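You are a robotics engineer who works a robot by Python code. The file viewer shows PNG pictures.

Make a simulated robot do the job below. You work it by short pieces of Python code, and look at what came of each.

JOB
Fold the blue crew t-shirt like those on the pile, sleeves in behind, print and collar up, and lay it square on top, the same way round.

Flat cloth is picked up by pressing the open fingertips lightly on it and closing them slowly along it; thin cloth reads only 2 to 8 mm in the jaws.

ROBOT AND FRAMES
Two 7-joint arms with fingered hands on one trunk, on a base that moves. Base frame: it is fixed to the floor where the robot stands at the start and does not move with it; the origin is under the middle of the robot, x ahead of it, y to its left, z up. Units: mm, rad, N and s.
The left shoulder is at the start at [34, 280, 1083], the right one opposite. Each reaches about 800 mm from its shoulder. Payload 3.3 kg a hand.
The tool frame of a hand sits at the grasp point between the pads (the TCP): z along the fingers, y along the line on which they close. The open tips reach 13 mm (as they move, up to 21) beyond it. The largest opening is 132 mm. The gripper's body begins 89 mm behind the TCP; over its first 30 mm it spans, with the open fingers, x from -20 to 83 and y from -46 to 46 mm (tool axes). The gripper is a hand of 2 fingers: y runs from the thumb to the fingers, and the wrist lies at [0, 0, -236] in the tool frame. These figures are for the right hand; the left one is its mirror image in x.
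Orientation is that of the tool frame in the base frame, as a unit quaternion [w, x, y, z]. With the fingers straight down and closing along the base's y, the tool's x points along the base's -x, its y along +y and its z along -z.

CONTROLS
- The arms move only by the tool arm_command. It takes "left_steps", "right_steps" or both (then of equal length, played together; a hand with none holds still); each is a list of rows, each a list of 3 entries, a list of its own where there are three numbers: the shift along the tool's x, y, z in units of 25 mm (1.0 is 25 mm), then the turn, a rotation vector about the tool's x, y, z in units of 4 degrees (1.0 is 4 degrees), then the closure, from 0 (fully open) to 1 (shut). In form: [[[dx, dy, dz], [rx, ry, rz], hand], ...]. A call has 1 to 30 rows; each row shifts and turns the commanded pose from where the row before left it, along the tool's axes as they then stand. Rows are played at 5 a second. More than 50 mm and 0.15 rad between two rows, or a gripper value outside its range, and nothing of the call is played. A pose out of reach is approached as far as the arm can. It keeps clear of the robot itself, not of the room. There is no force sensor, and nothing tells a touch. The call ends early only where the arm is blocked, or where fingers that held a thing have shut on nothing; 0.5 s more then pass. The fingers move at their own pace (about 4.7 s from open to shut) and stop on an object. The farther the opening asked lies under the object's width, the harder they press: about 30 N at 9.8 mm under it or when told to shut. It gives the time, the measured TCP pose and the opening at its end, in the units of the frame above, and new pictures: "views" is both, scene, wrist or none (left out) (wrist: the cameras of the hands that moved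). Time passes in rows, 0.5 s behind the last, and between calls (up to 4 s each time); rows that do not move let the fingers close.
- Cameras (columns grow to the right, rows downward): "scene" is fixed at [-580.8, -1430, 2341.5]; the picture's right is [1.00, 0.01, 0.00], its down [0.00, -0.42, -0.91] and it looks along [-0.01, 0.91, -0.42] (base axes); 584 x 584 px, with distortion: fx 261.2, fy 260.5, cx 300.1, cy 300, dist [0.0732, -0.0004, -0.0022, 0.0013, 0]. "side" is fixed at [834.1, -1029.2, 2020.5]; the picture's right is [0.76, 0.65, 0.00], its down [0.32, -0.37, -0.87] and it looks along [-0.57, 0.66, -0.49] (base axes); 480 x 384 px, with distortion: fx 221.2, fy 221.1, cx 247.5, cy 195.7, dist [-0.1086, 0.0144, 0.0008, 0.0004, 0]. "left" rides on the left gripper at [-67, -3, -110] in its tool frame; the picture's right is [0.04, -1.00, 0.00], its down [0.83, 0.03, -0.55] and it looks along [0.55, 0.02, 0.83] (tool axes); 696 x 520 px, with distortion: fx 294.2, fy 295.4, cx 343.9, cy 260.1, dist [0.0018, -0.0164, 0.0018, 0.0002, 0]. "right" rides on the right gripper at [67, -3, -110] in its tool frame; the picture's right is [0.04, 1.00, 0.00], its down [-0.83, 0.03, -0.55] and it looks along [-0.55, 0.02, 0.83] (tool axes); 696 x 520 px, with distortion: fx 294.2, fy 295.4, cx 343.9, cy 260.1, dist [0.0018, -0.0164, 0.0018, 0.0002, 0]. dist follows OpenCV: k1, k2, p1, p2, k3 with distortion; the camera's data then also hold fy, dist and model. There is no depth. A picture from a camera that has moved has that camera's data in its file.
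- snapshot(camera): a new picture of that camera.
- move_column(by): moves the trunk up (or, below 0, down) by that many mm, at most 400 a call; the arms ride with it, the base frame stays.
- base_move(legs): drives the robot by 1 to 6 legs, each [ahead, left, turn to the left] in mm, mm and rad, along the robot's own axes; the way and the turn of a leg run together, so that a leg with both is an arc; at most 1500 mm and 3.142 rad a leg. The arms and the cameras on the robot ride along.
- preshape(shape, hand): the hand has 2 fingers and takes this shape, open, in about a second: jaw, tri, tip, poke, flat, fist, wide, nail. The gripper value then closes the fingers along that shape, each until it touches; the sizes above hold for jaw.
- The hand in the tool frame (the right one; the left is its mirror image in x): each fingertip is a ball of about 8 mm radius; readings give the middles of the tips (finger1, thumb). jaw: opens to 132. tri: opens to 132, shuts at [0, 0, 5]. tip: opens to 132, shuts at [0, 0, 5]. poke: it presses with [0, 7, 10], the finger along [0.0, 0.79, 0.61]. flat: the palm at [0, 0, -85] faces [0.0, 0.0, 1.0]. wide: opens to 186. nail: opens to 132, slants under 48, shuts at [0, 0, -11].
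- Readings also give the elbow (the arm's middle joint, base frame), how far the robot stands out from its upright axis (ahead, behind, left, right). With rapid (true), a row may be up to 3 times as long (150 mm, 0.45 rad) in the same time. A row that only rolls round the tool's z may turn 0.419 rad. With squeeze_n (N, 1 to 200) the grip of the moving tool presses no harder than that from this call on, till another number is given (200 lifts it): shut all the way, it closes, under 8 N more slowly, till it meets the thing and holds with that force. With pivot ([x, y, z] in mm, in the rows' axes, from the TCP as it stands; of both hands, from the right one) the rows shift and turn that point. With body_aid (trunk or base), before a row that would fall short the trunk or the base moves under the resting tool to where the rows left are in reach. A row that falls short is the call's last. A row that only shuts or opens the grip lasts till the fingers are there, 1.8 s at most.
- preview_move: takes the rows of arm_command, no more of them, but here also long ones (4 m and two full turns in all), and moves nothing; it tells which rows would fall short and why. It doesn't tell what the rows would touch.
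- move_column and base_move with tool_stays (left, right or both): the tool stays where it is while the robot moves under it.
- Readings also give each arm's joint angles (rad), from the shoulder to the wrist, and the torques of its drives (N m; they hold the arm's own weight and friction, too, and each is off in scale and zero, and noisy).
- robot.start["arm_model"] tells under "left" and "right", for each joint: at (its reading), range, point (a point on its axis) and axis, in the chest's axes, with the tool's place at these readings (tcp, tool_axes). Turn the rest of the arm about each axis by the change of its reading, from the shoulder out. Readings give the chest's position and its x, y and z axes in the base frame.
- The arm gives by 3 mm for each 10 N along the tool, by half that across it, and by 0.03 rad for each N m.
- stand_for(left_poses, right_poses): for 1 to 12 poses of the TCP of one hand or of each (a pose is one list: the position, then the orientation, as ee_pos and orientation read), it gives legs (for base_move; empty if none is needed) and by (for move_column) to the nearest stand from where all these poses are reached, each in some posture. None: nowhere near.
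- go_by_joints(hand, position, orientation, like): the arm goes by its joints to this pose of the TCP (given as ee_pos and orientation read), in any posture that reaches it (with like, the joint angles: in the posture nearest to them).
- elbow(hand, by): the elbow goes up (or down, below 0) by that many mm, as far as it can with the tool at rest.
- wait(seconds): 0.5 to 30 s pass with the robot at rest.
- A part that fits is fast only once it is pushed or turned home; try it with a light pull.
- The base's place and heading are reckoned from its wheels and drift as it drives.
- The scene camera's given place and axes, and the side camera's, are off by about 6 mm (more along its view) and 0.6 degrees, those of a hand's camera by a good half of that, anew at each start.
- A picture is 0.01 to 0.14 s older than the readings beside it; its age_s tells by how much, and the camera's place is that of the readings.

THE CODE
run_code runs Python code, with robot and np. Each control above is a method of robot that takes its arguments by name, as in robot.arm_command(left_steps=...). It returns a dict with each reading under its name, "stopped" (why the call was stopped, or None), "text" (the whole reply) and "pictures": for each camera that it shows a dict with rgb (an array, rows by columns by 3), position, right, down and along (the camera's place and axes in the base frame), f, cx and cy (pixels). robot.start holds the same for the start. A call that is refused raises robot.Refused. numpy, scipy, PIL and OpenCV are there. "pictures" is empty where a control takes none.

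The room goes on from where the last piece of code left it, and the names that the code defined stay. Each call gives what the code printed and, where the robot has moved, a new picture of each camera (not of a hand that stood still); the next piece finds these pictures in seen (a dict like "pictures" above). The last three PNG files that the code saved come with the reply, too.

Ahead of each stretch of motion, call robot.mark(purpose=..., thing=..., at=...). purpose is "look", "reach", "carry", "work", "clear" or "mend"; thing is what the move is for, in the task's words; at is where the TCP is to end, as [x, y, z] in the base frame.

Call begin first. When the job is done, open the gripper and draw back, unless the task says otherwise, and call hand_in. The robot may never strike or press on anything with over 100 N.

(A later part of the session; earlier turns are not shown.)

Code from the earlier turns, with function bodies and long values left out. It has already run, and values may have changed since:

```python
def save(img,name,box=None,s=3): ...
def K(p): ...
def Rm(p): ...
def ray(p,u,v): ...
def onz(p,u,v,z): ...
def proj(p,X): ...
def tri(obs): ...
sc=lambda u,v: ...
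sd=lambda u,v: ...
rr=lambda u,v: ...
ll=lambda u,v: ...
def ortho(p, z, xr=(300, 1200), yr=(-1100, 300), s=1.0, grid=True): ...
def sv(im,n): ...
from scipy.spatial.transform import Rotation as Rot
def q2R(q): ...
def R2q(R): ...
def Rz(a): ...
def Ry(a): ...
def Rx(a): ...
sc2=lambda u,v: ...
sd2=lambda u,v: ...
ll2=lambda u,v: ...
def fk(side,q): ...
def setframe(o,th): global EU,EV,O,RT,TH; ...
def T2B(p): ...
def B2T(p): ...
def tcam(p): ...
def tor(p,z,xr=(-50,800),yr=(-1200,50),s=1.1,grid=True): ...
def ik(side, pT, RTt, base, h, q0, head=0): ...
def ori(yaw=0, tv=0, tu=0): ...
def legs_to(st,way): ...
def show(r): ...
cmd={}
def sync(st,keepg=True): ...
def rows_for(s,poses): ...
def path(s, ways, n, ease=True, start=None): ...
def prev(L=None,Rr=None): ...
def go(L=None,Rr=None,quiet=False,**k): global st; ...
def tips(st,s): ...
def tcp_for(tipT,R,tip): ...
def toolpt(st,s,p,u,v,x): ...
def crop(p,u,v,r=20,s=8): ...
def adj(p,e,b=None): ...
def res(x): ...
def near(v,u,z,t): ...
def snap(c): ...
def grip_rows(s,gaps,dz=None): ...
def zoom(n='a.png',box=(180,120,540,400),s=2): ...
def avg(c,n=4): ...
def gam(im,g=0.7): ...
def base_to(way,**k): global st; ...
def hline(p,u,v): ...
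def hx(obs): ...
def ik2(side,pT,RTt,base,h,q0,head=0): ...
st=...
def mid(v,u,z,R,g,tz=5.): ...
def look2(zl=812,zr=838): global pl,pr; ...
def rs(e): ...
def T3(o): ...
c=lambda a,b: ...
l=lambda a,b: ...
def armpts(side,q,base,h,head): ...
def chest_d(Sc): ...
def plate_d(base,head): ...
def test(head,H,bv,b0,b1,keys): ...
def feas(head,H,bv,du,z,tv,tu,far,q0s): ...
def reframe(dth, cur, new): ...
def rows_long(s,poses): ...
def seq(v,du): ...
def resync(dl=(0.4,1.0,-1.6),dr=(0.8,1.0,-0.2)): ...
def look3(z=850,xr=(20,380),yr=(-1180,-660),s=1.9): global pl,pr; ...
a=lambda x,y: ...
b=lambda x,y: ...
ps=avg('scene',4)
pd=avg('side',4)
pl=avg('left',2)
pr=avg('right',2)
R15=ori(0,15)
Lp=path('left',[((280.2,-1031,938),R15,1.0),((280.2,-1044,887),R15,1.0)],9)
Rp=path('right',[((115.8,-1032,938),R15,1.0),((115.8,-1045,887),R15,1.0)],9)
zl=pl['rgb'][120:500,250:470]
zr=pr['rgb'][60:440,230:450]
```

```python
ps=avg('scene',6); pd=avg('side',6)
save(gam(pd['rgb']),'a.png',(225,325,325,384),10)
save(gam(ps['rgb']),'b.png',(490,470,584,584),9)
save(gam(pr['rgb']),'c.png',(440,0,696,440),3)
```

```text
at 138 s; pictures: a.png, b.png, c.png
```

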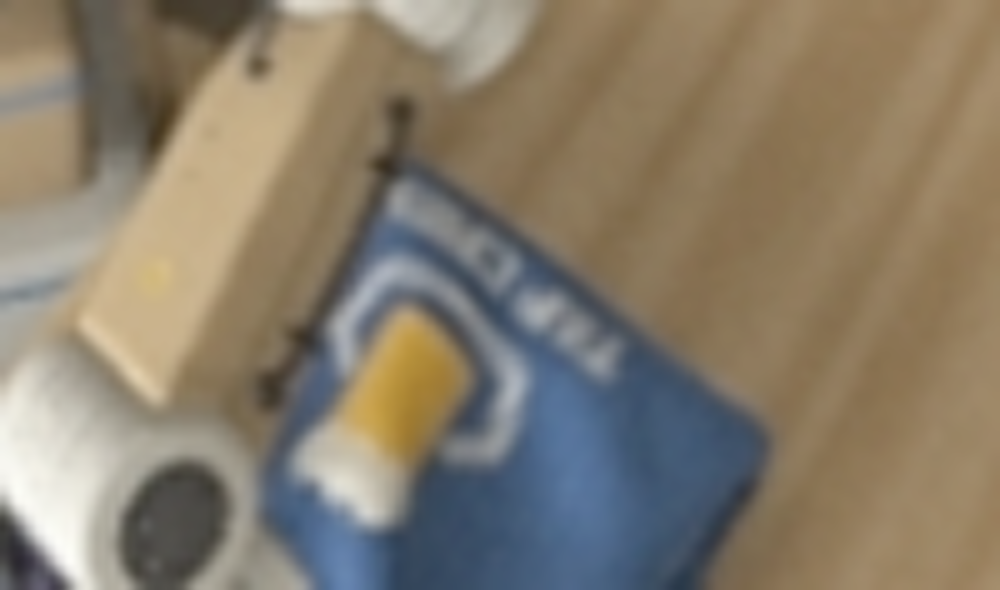

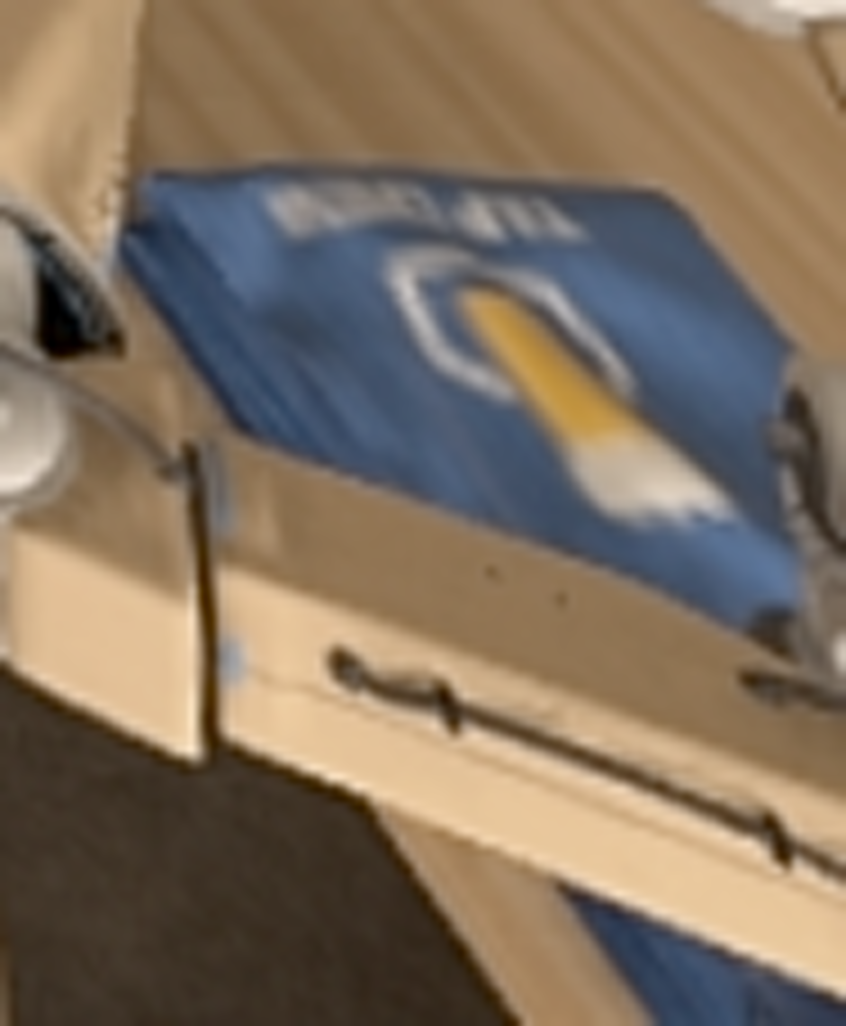

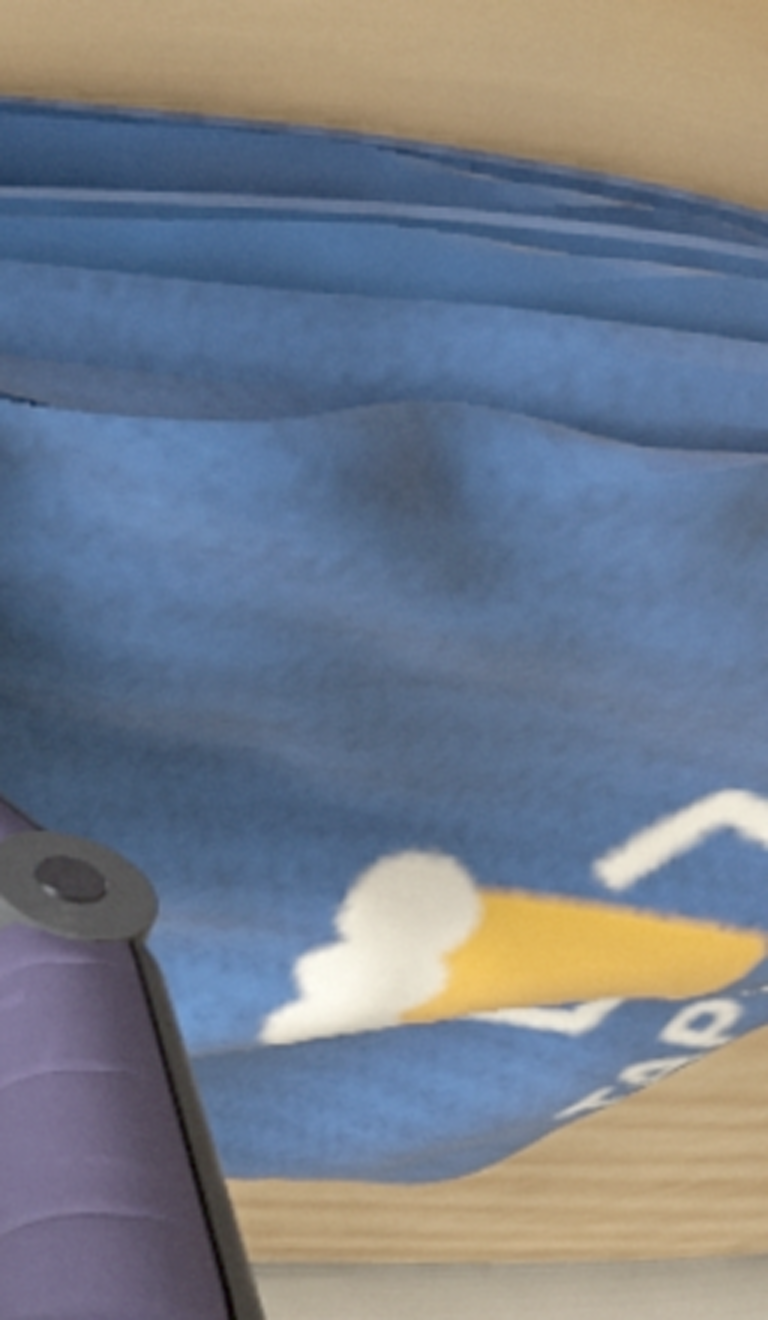

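```python
def S(x,y): return (pd,225+x/10-0.5,325+y/10-0.5)
def C(x,y): return (ps,490+x/9-0.5,470+y/9-0.5)
def Rr_(x,y): return (pr,440+x/3-0.5,y/3-0.5)
print('far corner',T3([S(765,440),C(672,195)]),T3([S(765,440),C(672,195),Rr_(450,1178)]))
print('T top-left',T3([S(612,385),C(585,238)]),T3([S(612,385),C(585,238),Rr_(556,1117)]))
print('foam far tip',T3([S(385,525),C(740,518)]),T3([S(385,525),C(740,518),Rr_(262,1030)]), T3([(pl,137,428),Rr_(262,1030)]))
print('foam near',T3([S(295,465),C(615,515)]))
print('mug bottom near',T3([S(410,305),C(465,288)]),T3([S(410,305),C(465,288),Rr_(765,935)]))
print('shield end near',T3([C(515,395),Rr_(603,880)]),T3([(pl,8,441),Rr_(603,880)]))
print('shield end far',T3([(pl,41,363),S(445,450)]))
for z in (860,870,880): print(z,'near corner',B2T(onz(ps,490+145/9,470+178/9,z)).round())
for z in (810,825,840): print(z,'pile near corner',B2T(onz(ps,490+122/9,470+232/9,z)).round())
```

```text
far corner (array([ 343., -742.,  852.]), [[0.5, -1.4], [1.2, 1.6]]) (array([ 344., -752.,  865.]), [[0.1, -0.6], [4.6, 2.3], [11.2, -5.7]])
T top-left (array([ 274., -765.,  856.]), [[0.5, -1.2], [1.1, 1.5]]) (array([ 274., -773.,  869.]), [[0.1, -0.9], [3.9, 1.6], [8.0, -7.9]])
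foam far tip (array([ 225., -886.,  863.]), [[0.2, -0.5], [0.6, 0.7]]) (array([ 226., -891.,  871.]), [[-0.1, 0.1], [2.9, 1.3], [10.1, -5.4]]) (array([ 188., -929.,  894.]), [[-2.3, 1.5], [-1.7, -1.2]])
foam near (array([ 175., -884.,  852.]), [[0.5, -1.1], [1.1, 1.5]])
mug bottom near (array([ 179., -797.,  867.]), [[0.5, -1.2], [1.1, 1.5]]) (array([ 180., -799.,  870.]), [[0.6, -0.9], [2.0, 1.7], [5.6, -3.9]])
shield end near (array([ 178., -832.,  854.]), [[1.7, 0.2], [5.4, -7.3]]) (array([ 171., -844.,  878.]), [[24.2, -13.8], [20.0, 14.9]])
shield end far (array([ 220., -853.,  868.]), [[-14.7, -12.8], [-2.4, -0.3]])
860 near corner [  60. -740.  860.]
870 near corner [  53. -745.  870.]
880 near corner [  45. -751.  880.]
810 pile near corner [  62. -739.  810.]
825 pile near corner [  51. -747.  825.]
840 pile near corner [  41. -755.  840.]
at 138 s; pictures: none, as the robot has not moved
```

```python
G30=1-30/132
Rn=ori(0,15,-3)
def rel(s,v,du):
    p,R,g=cmd[s]
    P=[(p,R,G30),(p,R,G30)]
    P+=path(s,[((v,p[1]+du,p[2]-2),Rn,G30)],4,start=(p,R,G30))
    return P
Lp=rel('left',280.2,-11);Rp=rel('right',115.8,-11)
t=robot.preview_move(left_steps=rows_for('left',Lp),right_steps=rows_for('right',Rp))['text'];print(t[:200])
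if t.startswith('every row'):
    robot.mark(purpose="work",thing="blue crew t-shirt: release the collar points and lay them outwards",at=T2B(Lp[-1][0]).tolist())
    go(Lp,Rp,views='wrist')
    print(tips(st,'left'),tips(st,'right'))
    look3(868)
    sv(np.vstack([gam(pl['rgb']),gam(pr['rgb'])]),'b.png')
    save(gam(np.hstack([pl['rgb'][100:480,240:480],pr['rgb'][40:420,210:450]])),'c.png',None,3)
```

```text
every row is in reach
left fingertips at the last pose, as now bent (base frame): [[695.0, -832.0, 882.0], [695.0, -848.0, 882.0]]
right fingertips at the last pose, as now bent (base frame): [[531.0,
t 140.3 stopped None base [-190.4 -791.9] -39.88 chest [218.6, -603.2, 1192.1] [0.7984, -0.6013, -0.0307]
left [  280.5 -1054.8   883.1] w 29.0 [[-0.3, 22.5, 5.5], [0.6, -24.9, 5.0]] q [1.787, -0.25, -2.238, 0.843, -1.147, 0.332, -1.295] tq [13.81, 1.36, 2.94, -2.56, -0.05, -0.11, -0.12]
right [  116.7 -1055.7   885.1] w 31.5 [[0.5, 22.8, 5.3], [-0.6, -24.0, 4.9]] q [1.827, -0.066, -1.922, 1.606, -1.093, -0.035, 0.991] tq [10.06, 1.08, 4.31, -1.46, 0.11, -0.16, 0.0]
  err left [ 0.3  0.2 -1.9] [0.07 0.01 0.08]
  err right [0.9 0.3 0.1] [ 0.16 -0.1   0.21]
[array([  282.5, -1032.6,   876.8]), array([  281. , -1079.9,   879.4])] [array([  117.8, -1033.2,   878.8]), array([  118.3, -1079.9,   881.7])]
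at 140 s; pictures: scene, right, left, side, a.png, b.png, c.png
```

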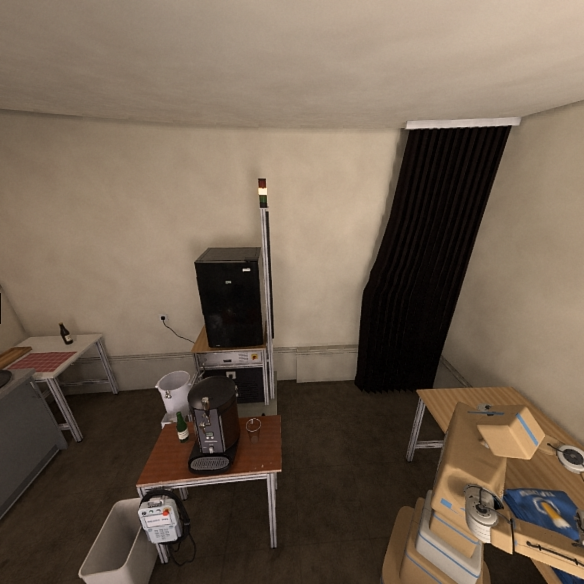

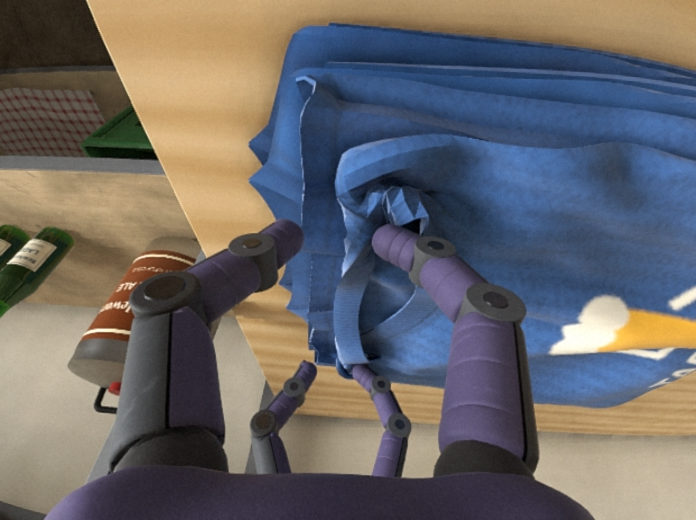

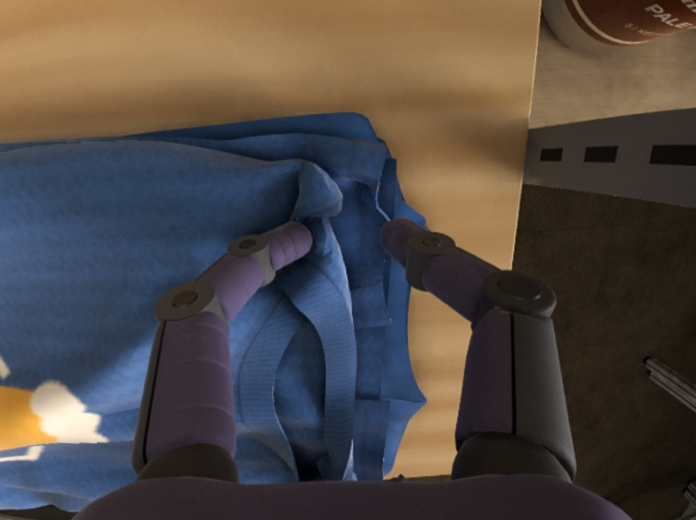

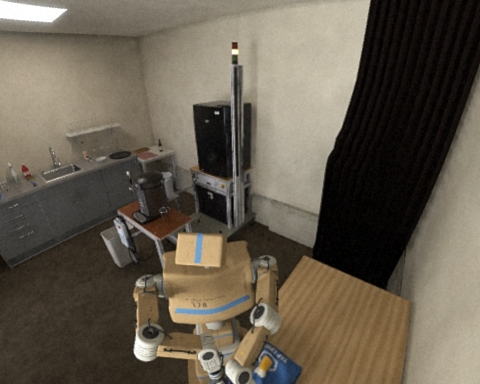

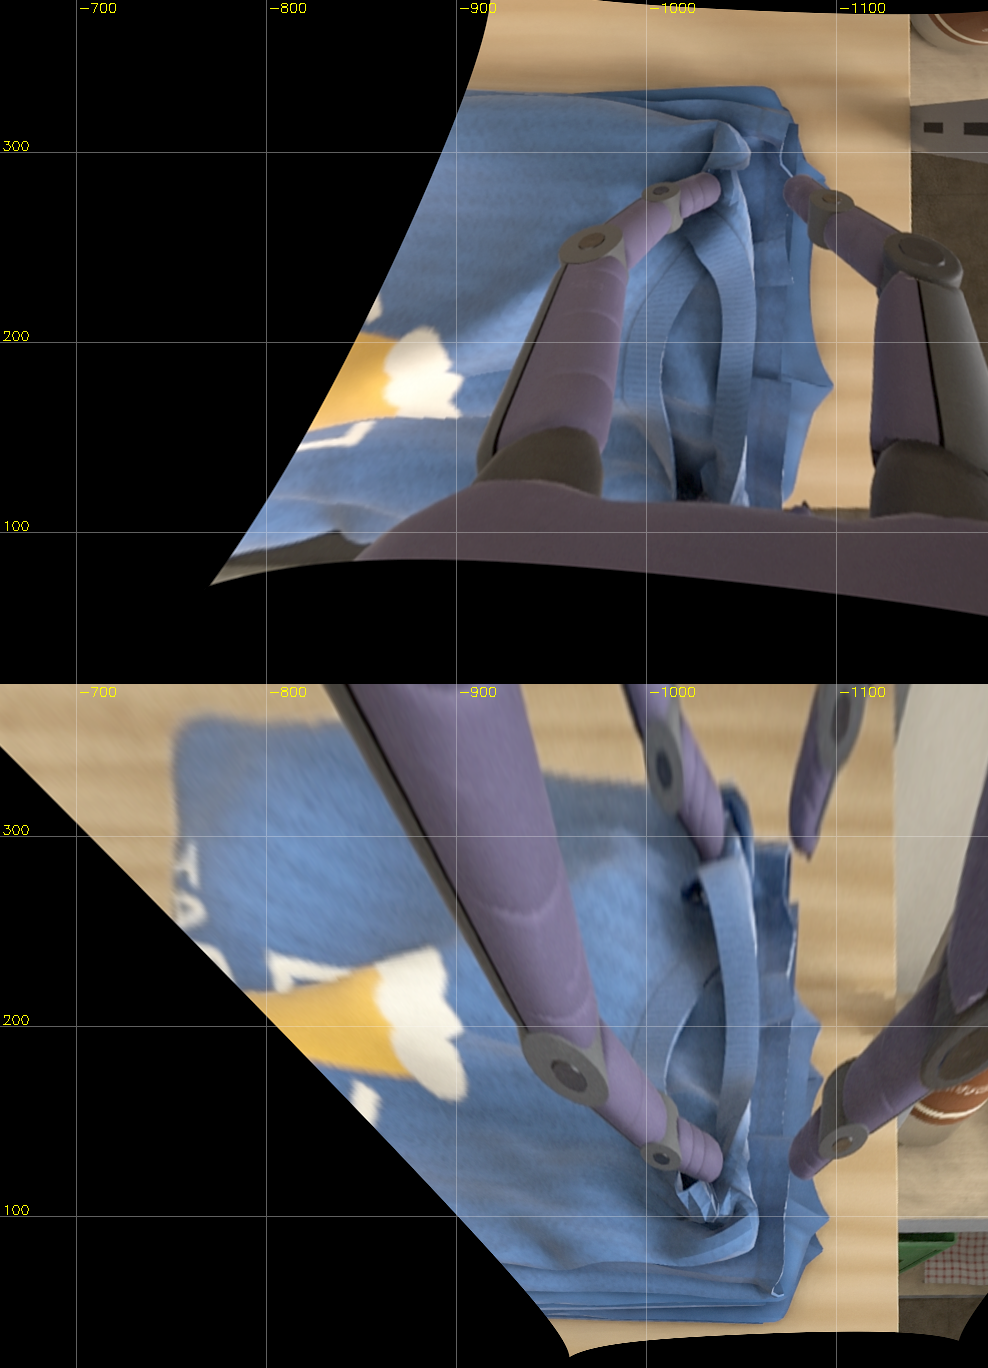

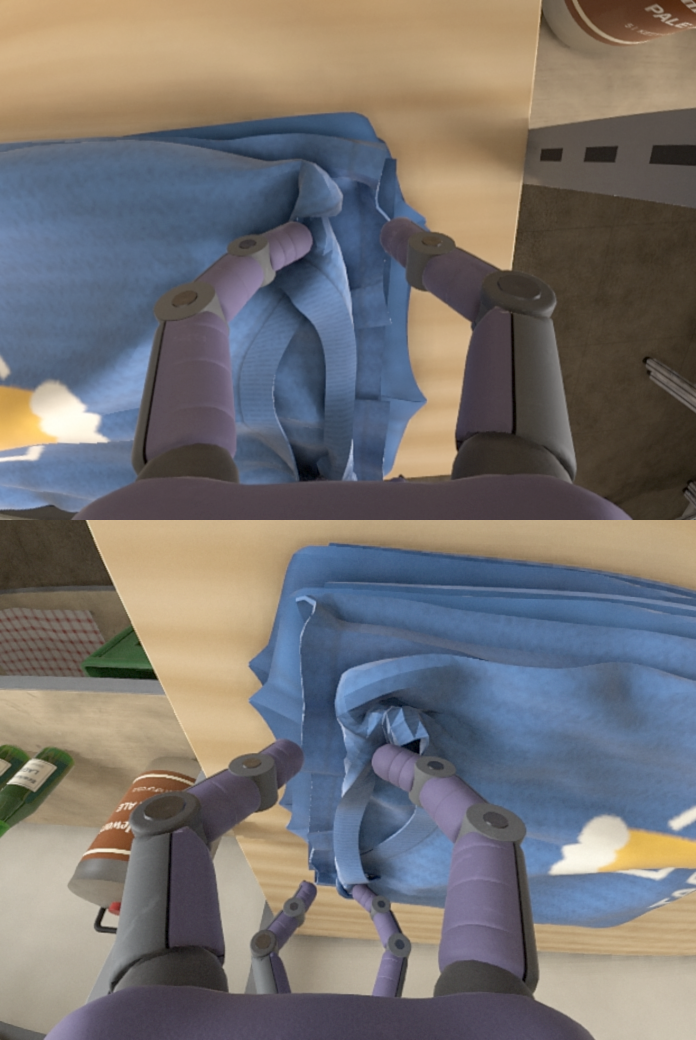

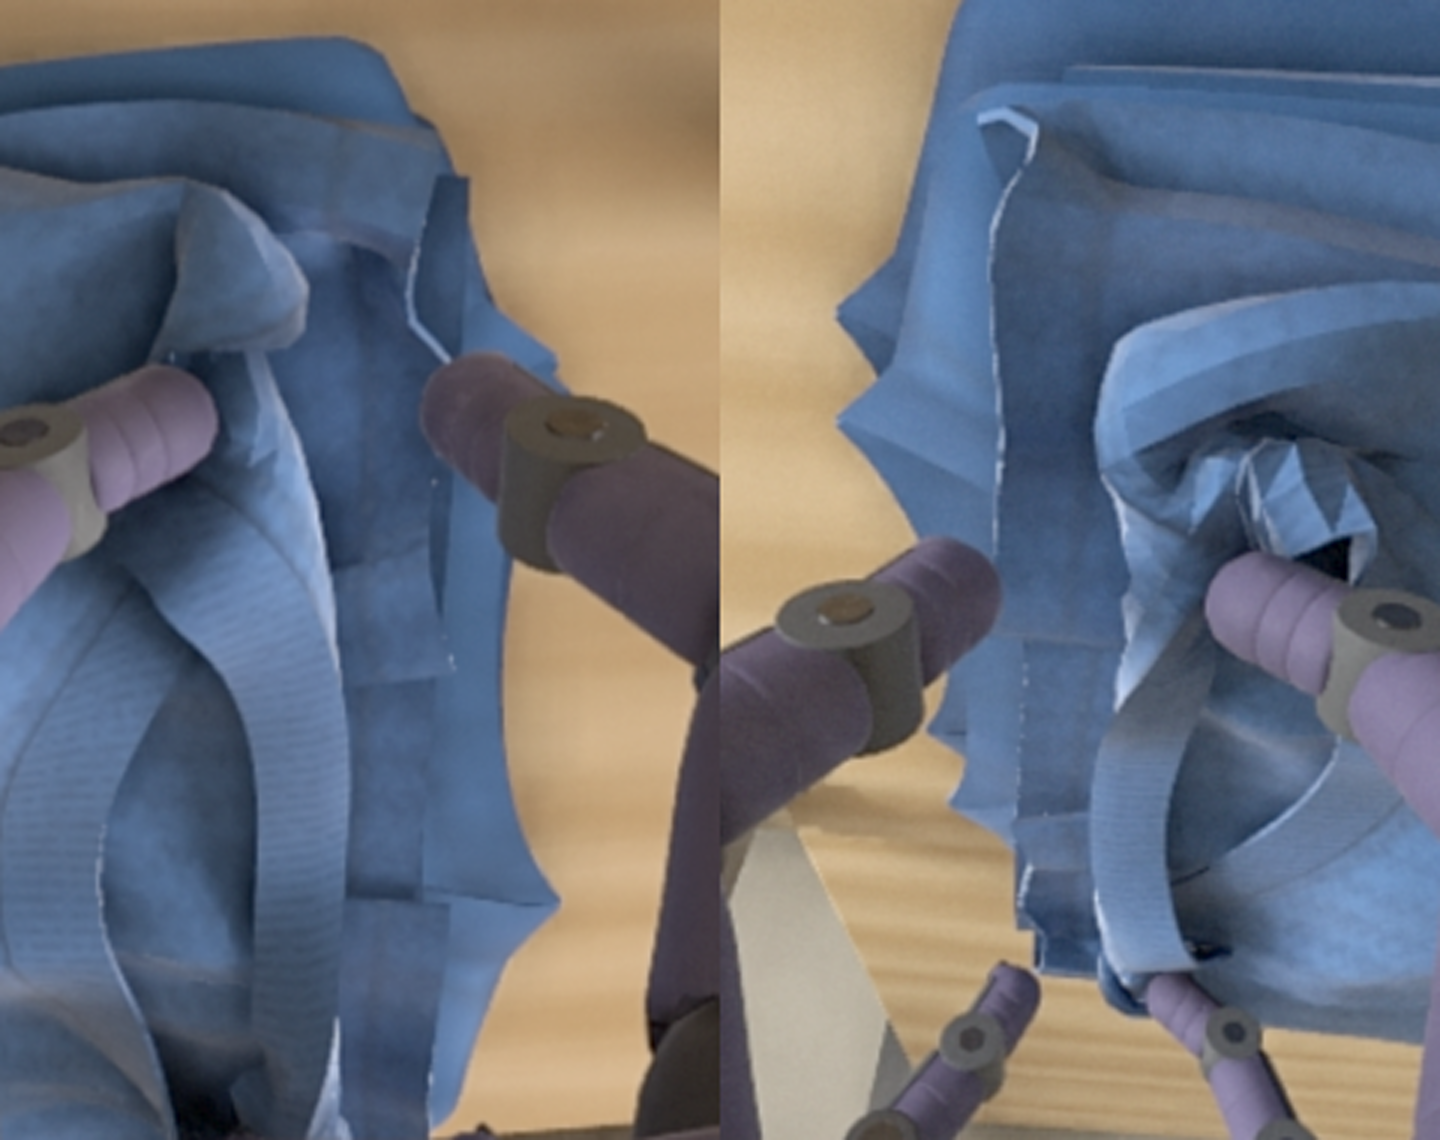

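```python
pl=avg('left',4);pr=avg('right',4)
save(gam(pr['rgb']),'a.png',(290,120,490,400),5)
save(gam(pl['rgb']),'b.png',(215,140,415,490),4)
sv(np.hstack([gam(tor(pl,868,(60,340),(-1110,-960),4)),gam(tor(pr,868,(60,340),(-1110,-960),4))]),'c.png')
```

```text
at 140 s; pictures: a.png, b.png, c.png
```

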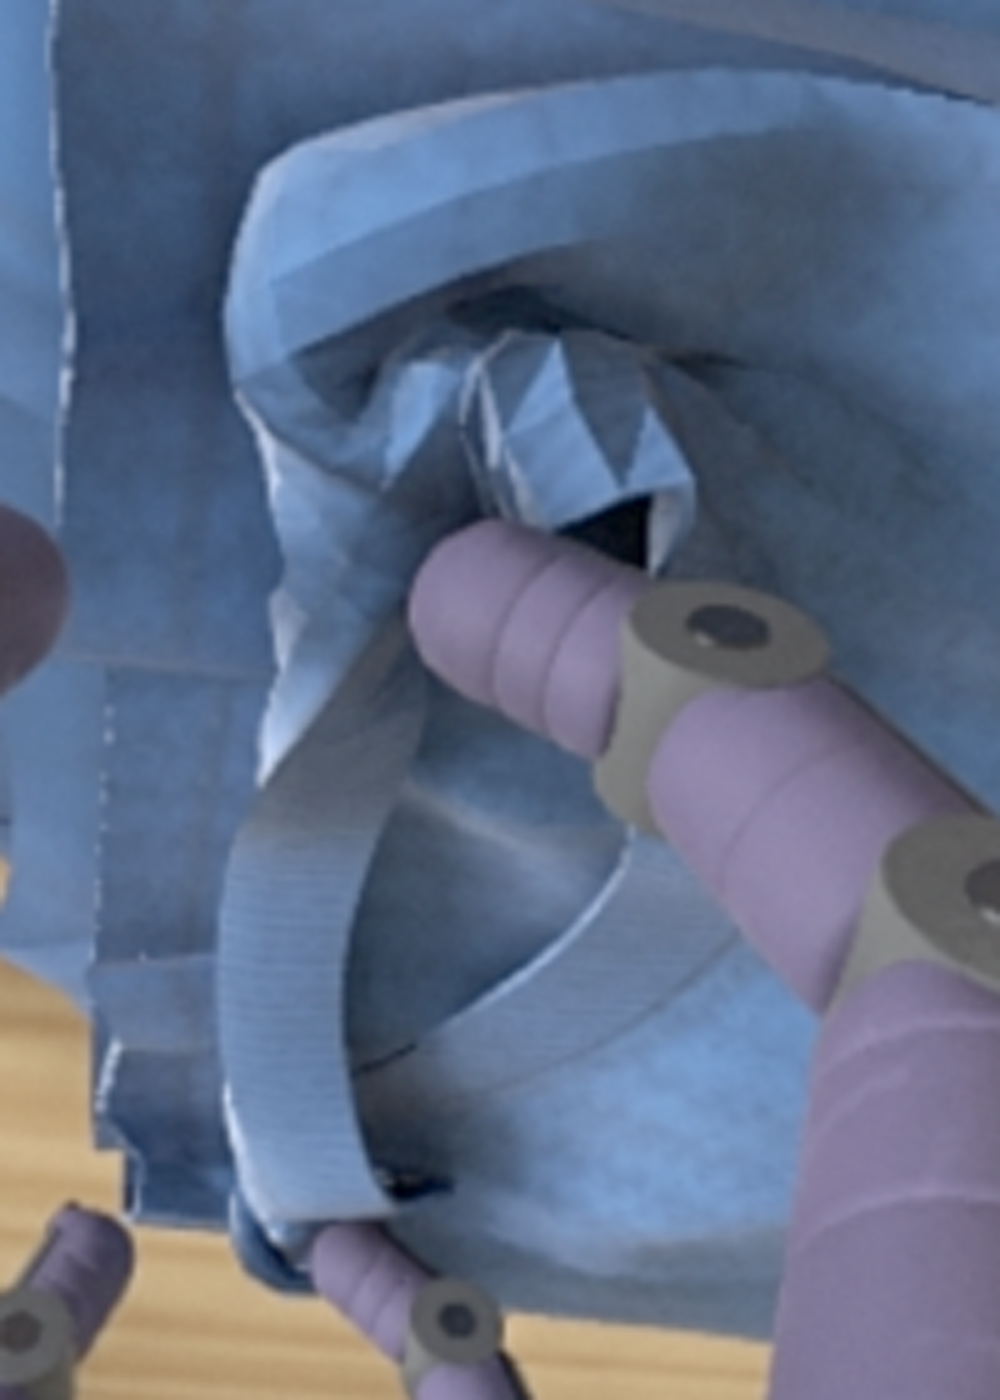

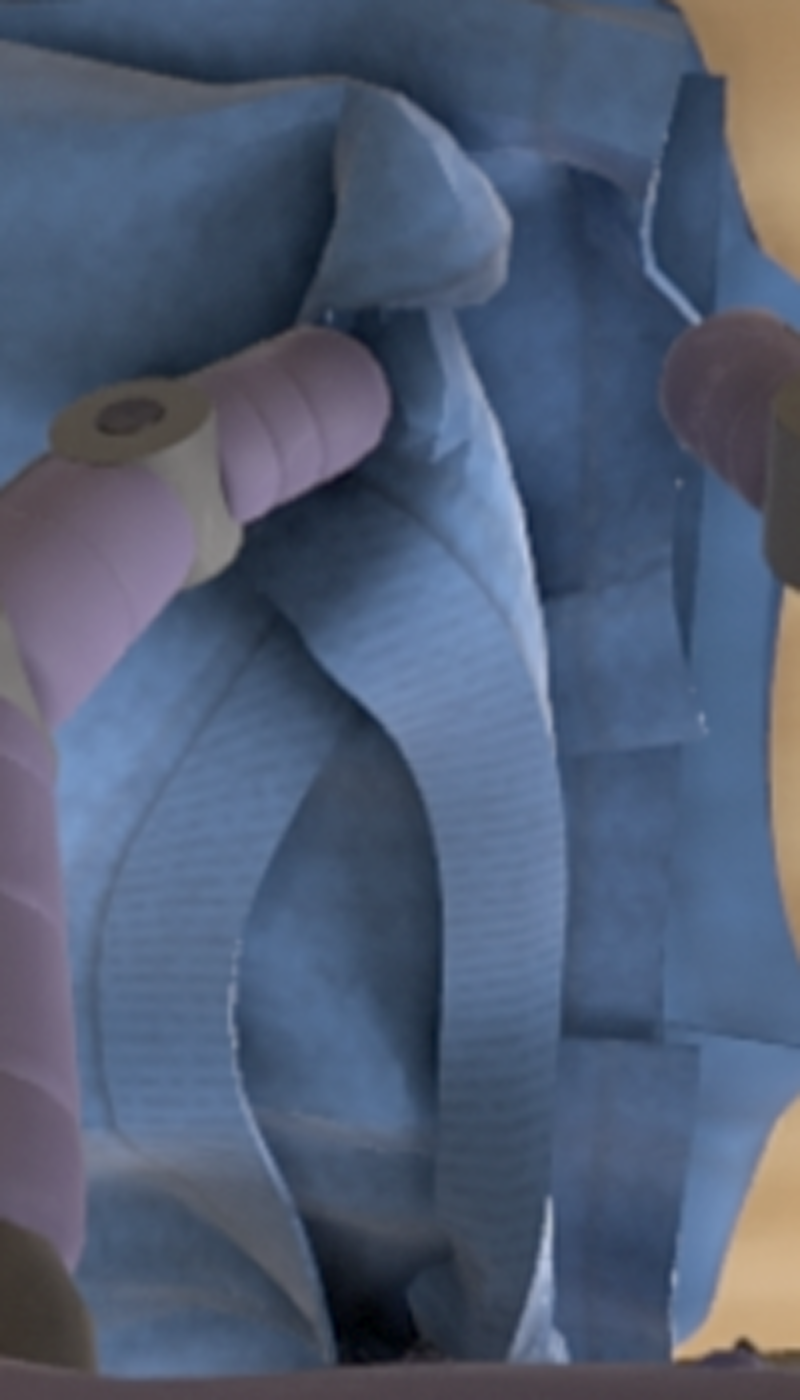

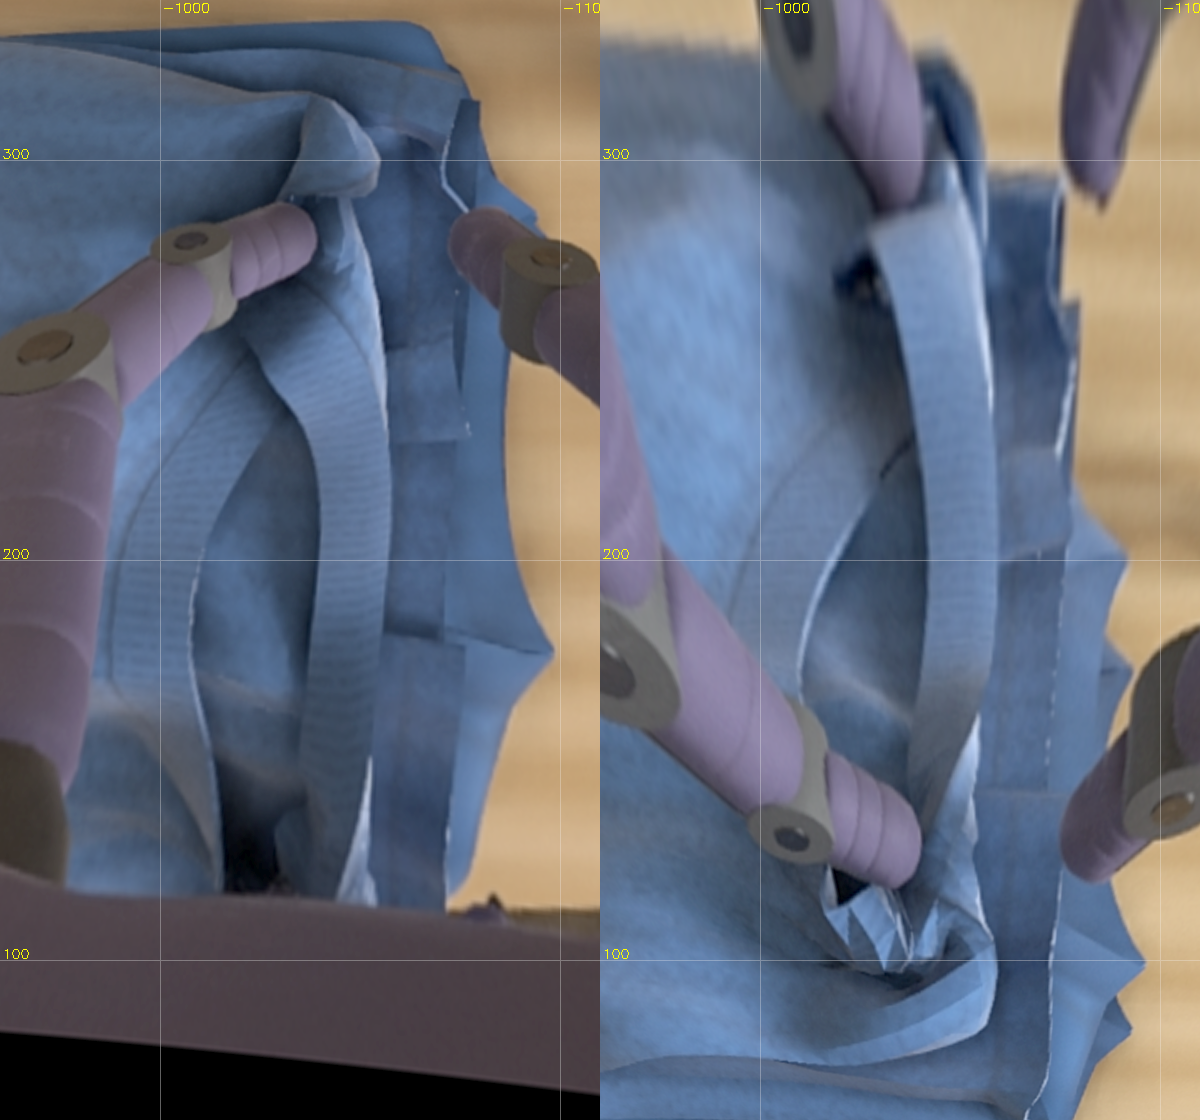

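```python
def fa(v,u,z,tu,g=G30,tv=15,yaw=0):
    R=ori(yaw,tv,tu); return (np.array([v,u,z],float)-R@np.array([0,22.6,5.4]),R,g)
Lp=path('left',[fa(279,-1020,882,-4),fa(276,-1014,873,-5)],4)
Lp+=path('left',[fa(278,-1035,872,-8),fa(280,-1058,869,-11)],7,start=Lp[-1])
Rp=path('right',[fa(124,-1014,880,-4),fa(114,-1006,872,-5)],4)
Rp+=path('right',[fa(110,-1033,871,-8),fa(110,-1058,868,-11)],7,start=Rp[-1])
L2=path('left',[fa(283,-1098,863,-17)],6,start=Lp[-1]);R2=path('right',[fa(108,-1098,863,-17)],6,start=Rp[-1])
t=robot.preview_move(left_steps=rows_for('left',Lp+L2),right_steps=rows_for('right',Rp+R2))['text'];print(t[:300])
if t.startswith('every row'):
    robot.mark(purpose="work",thing="blue crew t-shirt: brush the collar out flat",at=T2B(L2[-1][0]).tolist())
    go(Lp,Rp,views='wrist')
    print(tips(st,'left'),tips(st,'right'))
    look3(868)
    save(gam(np.hstack([pl['rgb'][100:480,200:440],pr['rgb'][40:420,250:490]])),'c.png',None,3)
```

```text
every row is in reach
left fingertips at the last pose, as now bent (base frame): [[700.0, -880.0, 861.0], [698.0, -925.0, 875.0]]
right fingertips at the last pose, as now bent (base frame): [[525.0, -889.0, 863.0], [524.0, -934.0, 876.0]]
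t 143.0 stopped None base [-190.4 -791.9] -39.88 chest [218.7, -603.0, 1194.5] [0.7984, -0.6013, -0.0301]
left [  277.9 -1078.6   876.6] w 29.0 [[-0.3, 22.5, 5.5], [0.6, -24.9, 5.0]] q [1.77, -0.155, -2.159, 0.977, -1.03, 0.169, -1.248] tq [13.85, 1.67, 3.97, -1.22, 0.27, -0.2, -0.07]
right [  108.  -1078.6   877.1] w 31.8 [[0.5, 22.8, 5.3], [-0.6, -24.0, 4.9]] q [1.838, -0.126, -1.986, 1.623, -1.152, -0.108, 1.073] tq [9.91, 1.44, 3.98, -1.34, -0.11, -0.31, 0.02]
  err left [ 0.3  0.5 -1.7] [0.19 0.15 0.1 ]
  err right [ 0.5  0.5 -0.2] [0.17 0.04 0.23]
[array([  280.6, -1057.5,   867.4]), array([  277.4, -1104. ,   876.2])] [array([  109.9, -1057.2,   867.8]), array([  108.8, -1103.1,   877. ])]
at 143 s; pictures: scene, right, left, side, a.png, c.png
```

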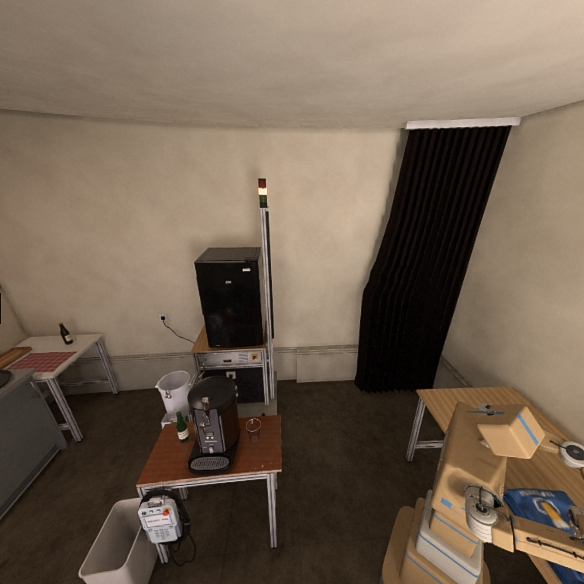

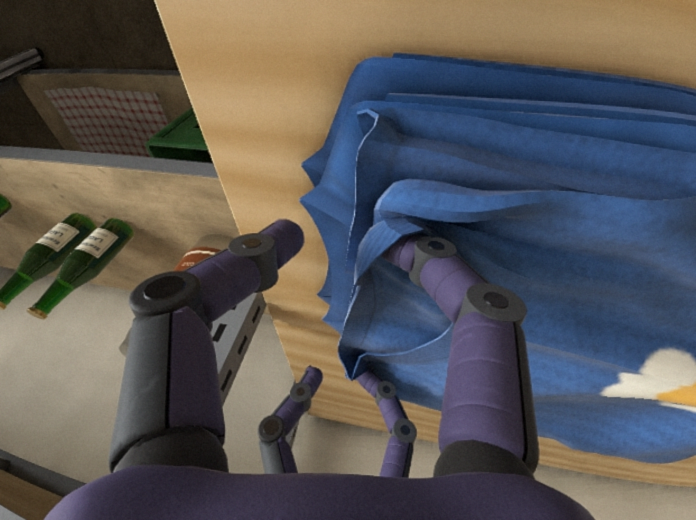

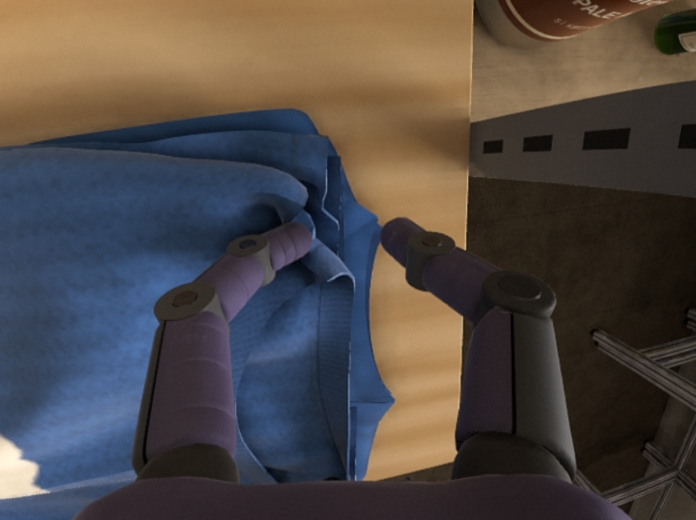

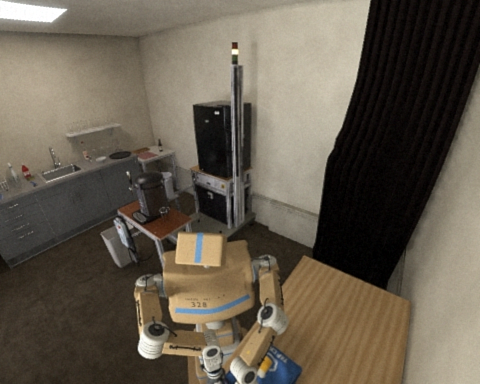

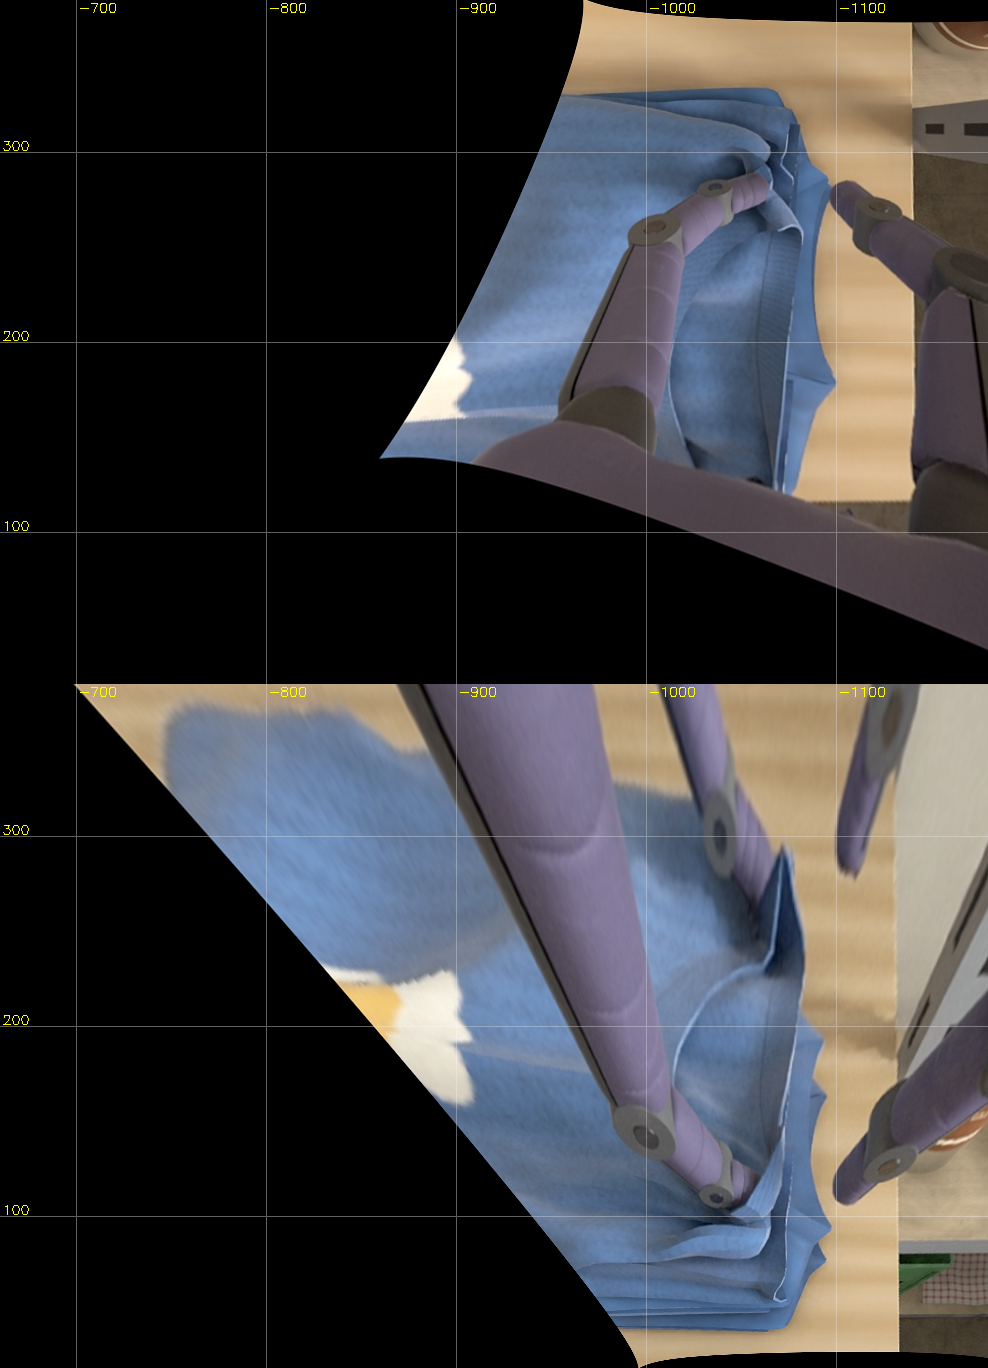

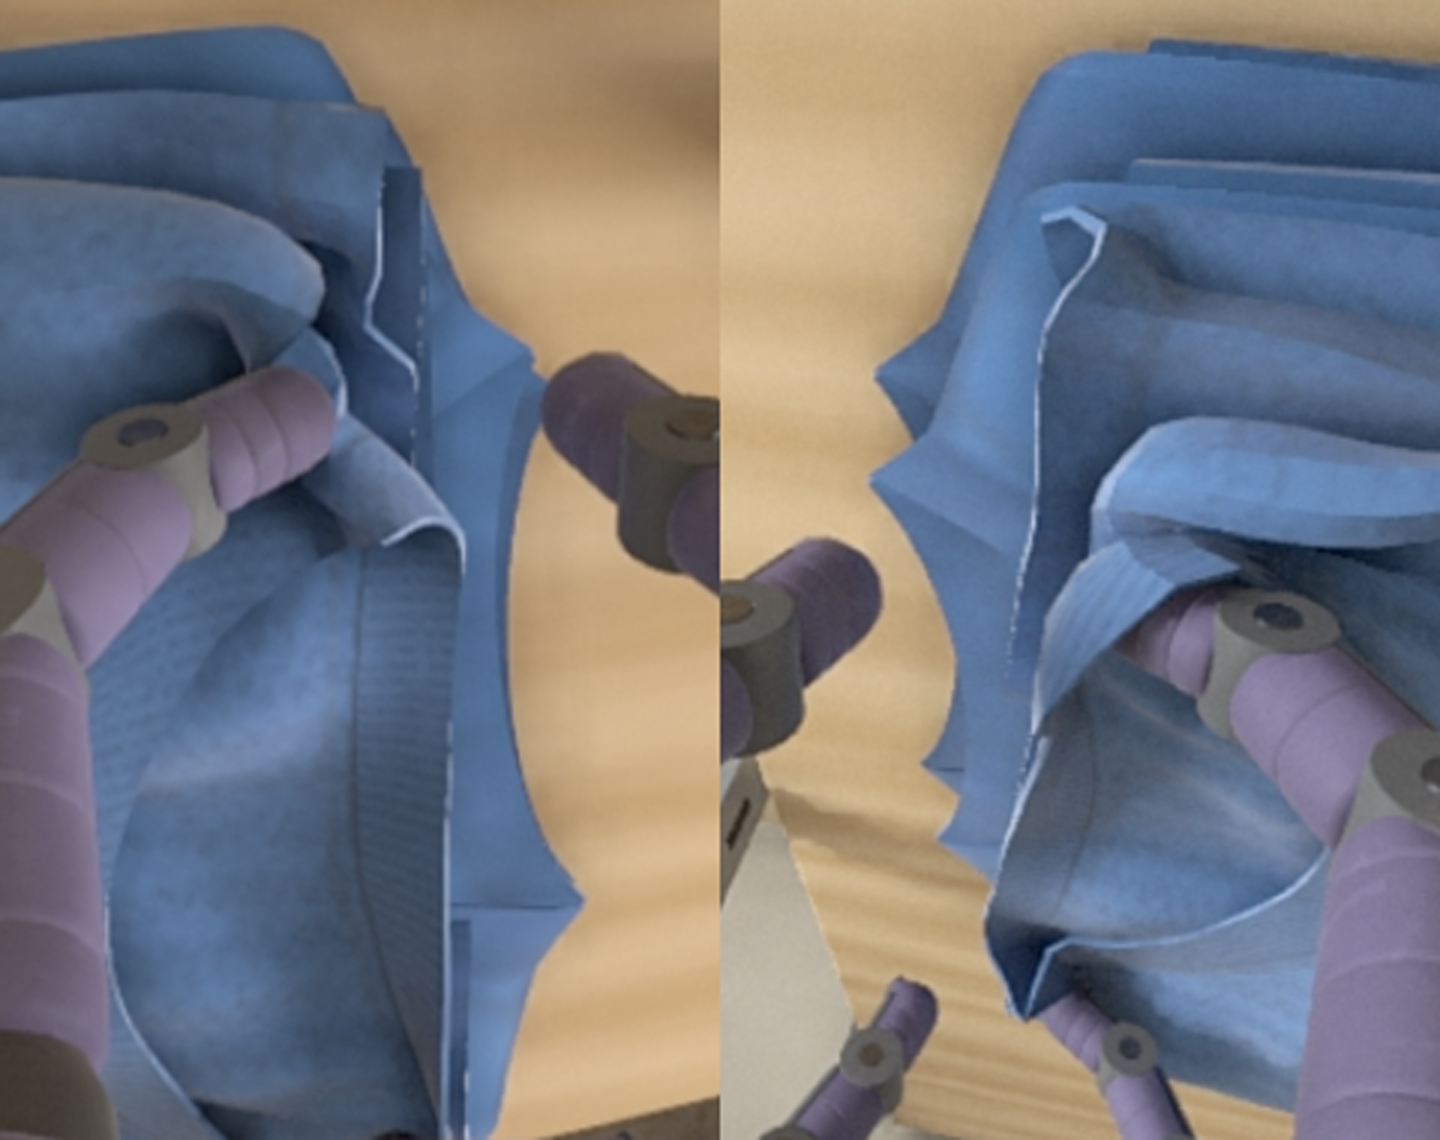

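```python
Lp=path('left',[fa(277,-1075,867,-14),fa(272,-1098,864,-17)],9)
Rp=path('right',[fa(111,-1065,881,-13),fa(113,-1081,884,-15),fa(114,-1098,876,-17)],9)
t=robot.preview_move(left_steps=rows_for('left',Lp),right_steps=rows_for('right',Rp))['text'];print(t[:300])
if t.startswith('every row'):
    go(Lp,Rp,views='wrist')
    print(tips(st,'left'),tips(st,'right'))
    look3(868)
    save(gam(np.hstack([pl['rgb'][100:480,150:390],pr['rgb'][40:420,300:540]])),'c.png',None,3)
```

```text
every row is in reach
left fingertips at the last pose, as now bent (base frame): [[689.0, -881.0, 862.0], [687.0, -926.0, 876.0]]
right fingertips at the last pose, as now bent (base frame): [[531.0, -888.0, 876.0], [530.0, -933.0, 889.0]]
t 145.5 stopped None base [-190.4 -791.9] -39.88 chest [218.6, -603.0, 1194.5] [0.7984, -0.6013, -0.03]
left [  269.3 -1117.3   873.3] w 29.0 [[-0.3, 22.5, 5.5], [0.6, -24.9, 5.0]] q [1.726, -0.197, -2.155, 0.894, -0.937, 0.136, -1.262] tq [14.49, 1.68, 4.15, -1.57, 0.39, -0.28, -0.03]
right [  111.7 -1117.3   887.4] w 31.5 [[-0.3, 23.6, 5.0], [-0.6, -24.0, 4.9]] q [1.866, -0.133, -2.023, 1.583, -1.203, -0.119, 1.056] tq [9.66, 0.91, 3.32, -2.25, -0.2, -0.26, -0.06]
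  err left [ 0.3  0.7 -2.1] [0.24 0.22 0.2 ]
  err right [0.8 0.8 0. ] [-0.06 -0.05 -0.15]
[array([  272.5, -1097.4,   862. ]), array([  268.2, -1142.6,   875.5])] [array([  115.1, -1096.2,   876.2]), array([  111.6, -1141.6,   889.8])]
at 146 s; pictures: scene, right, left, side, a.png, c.png
```

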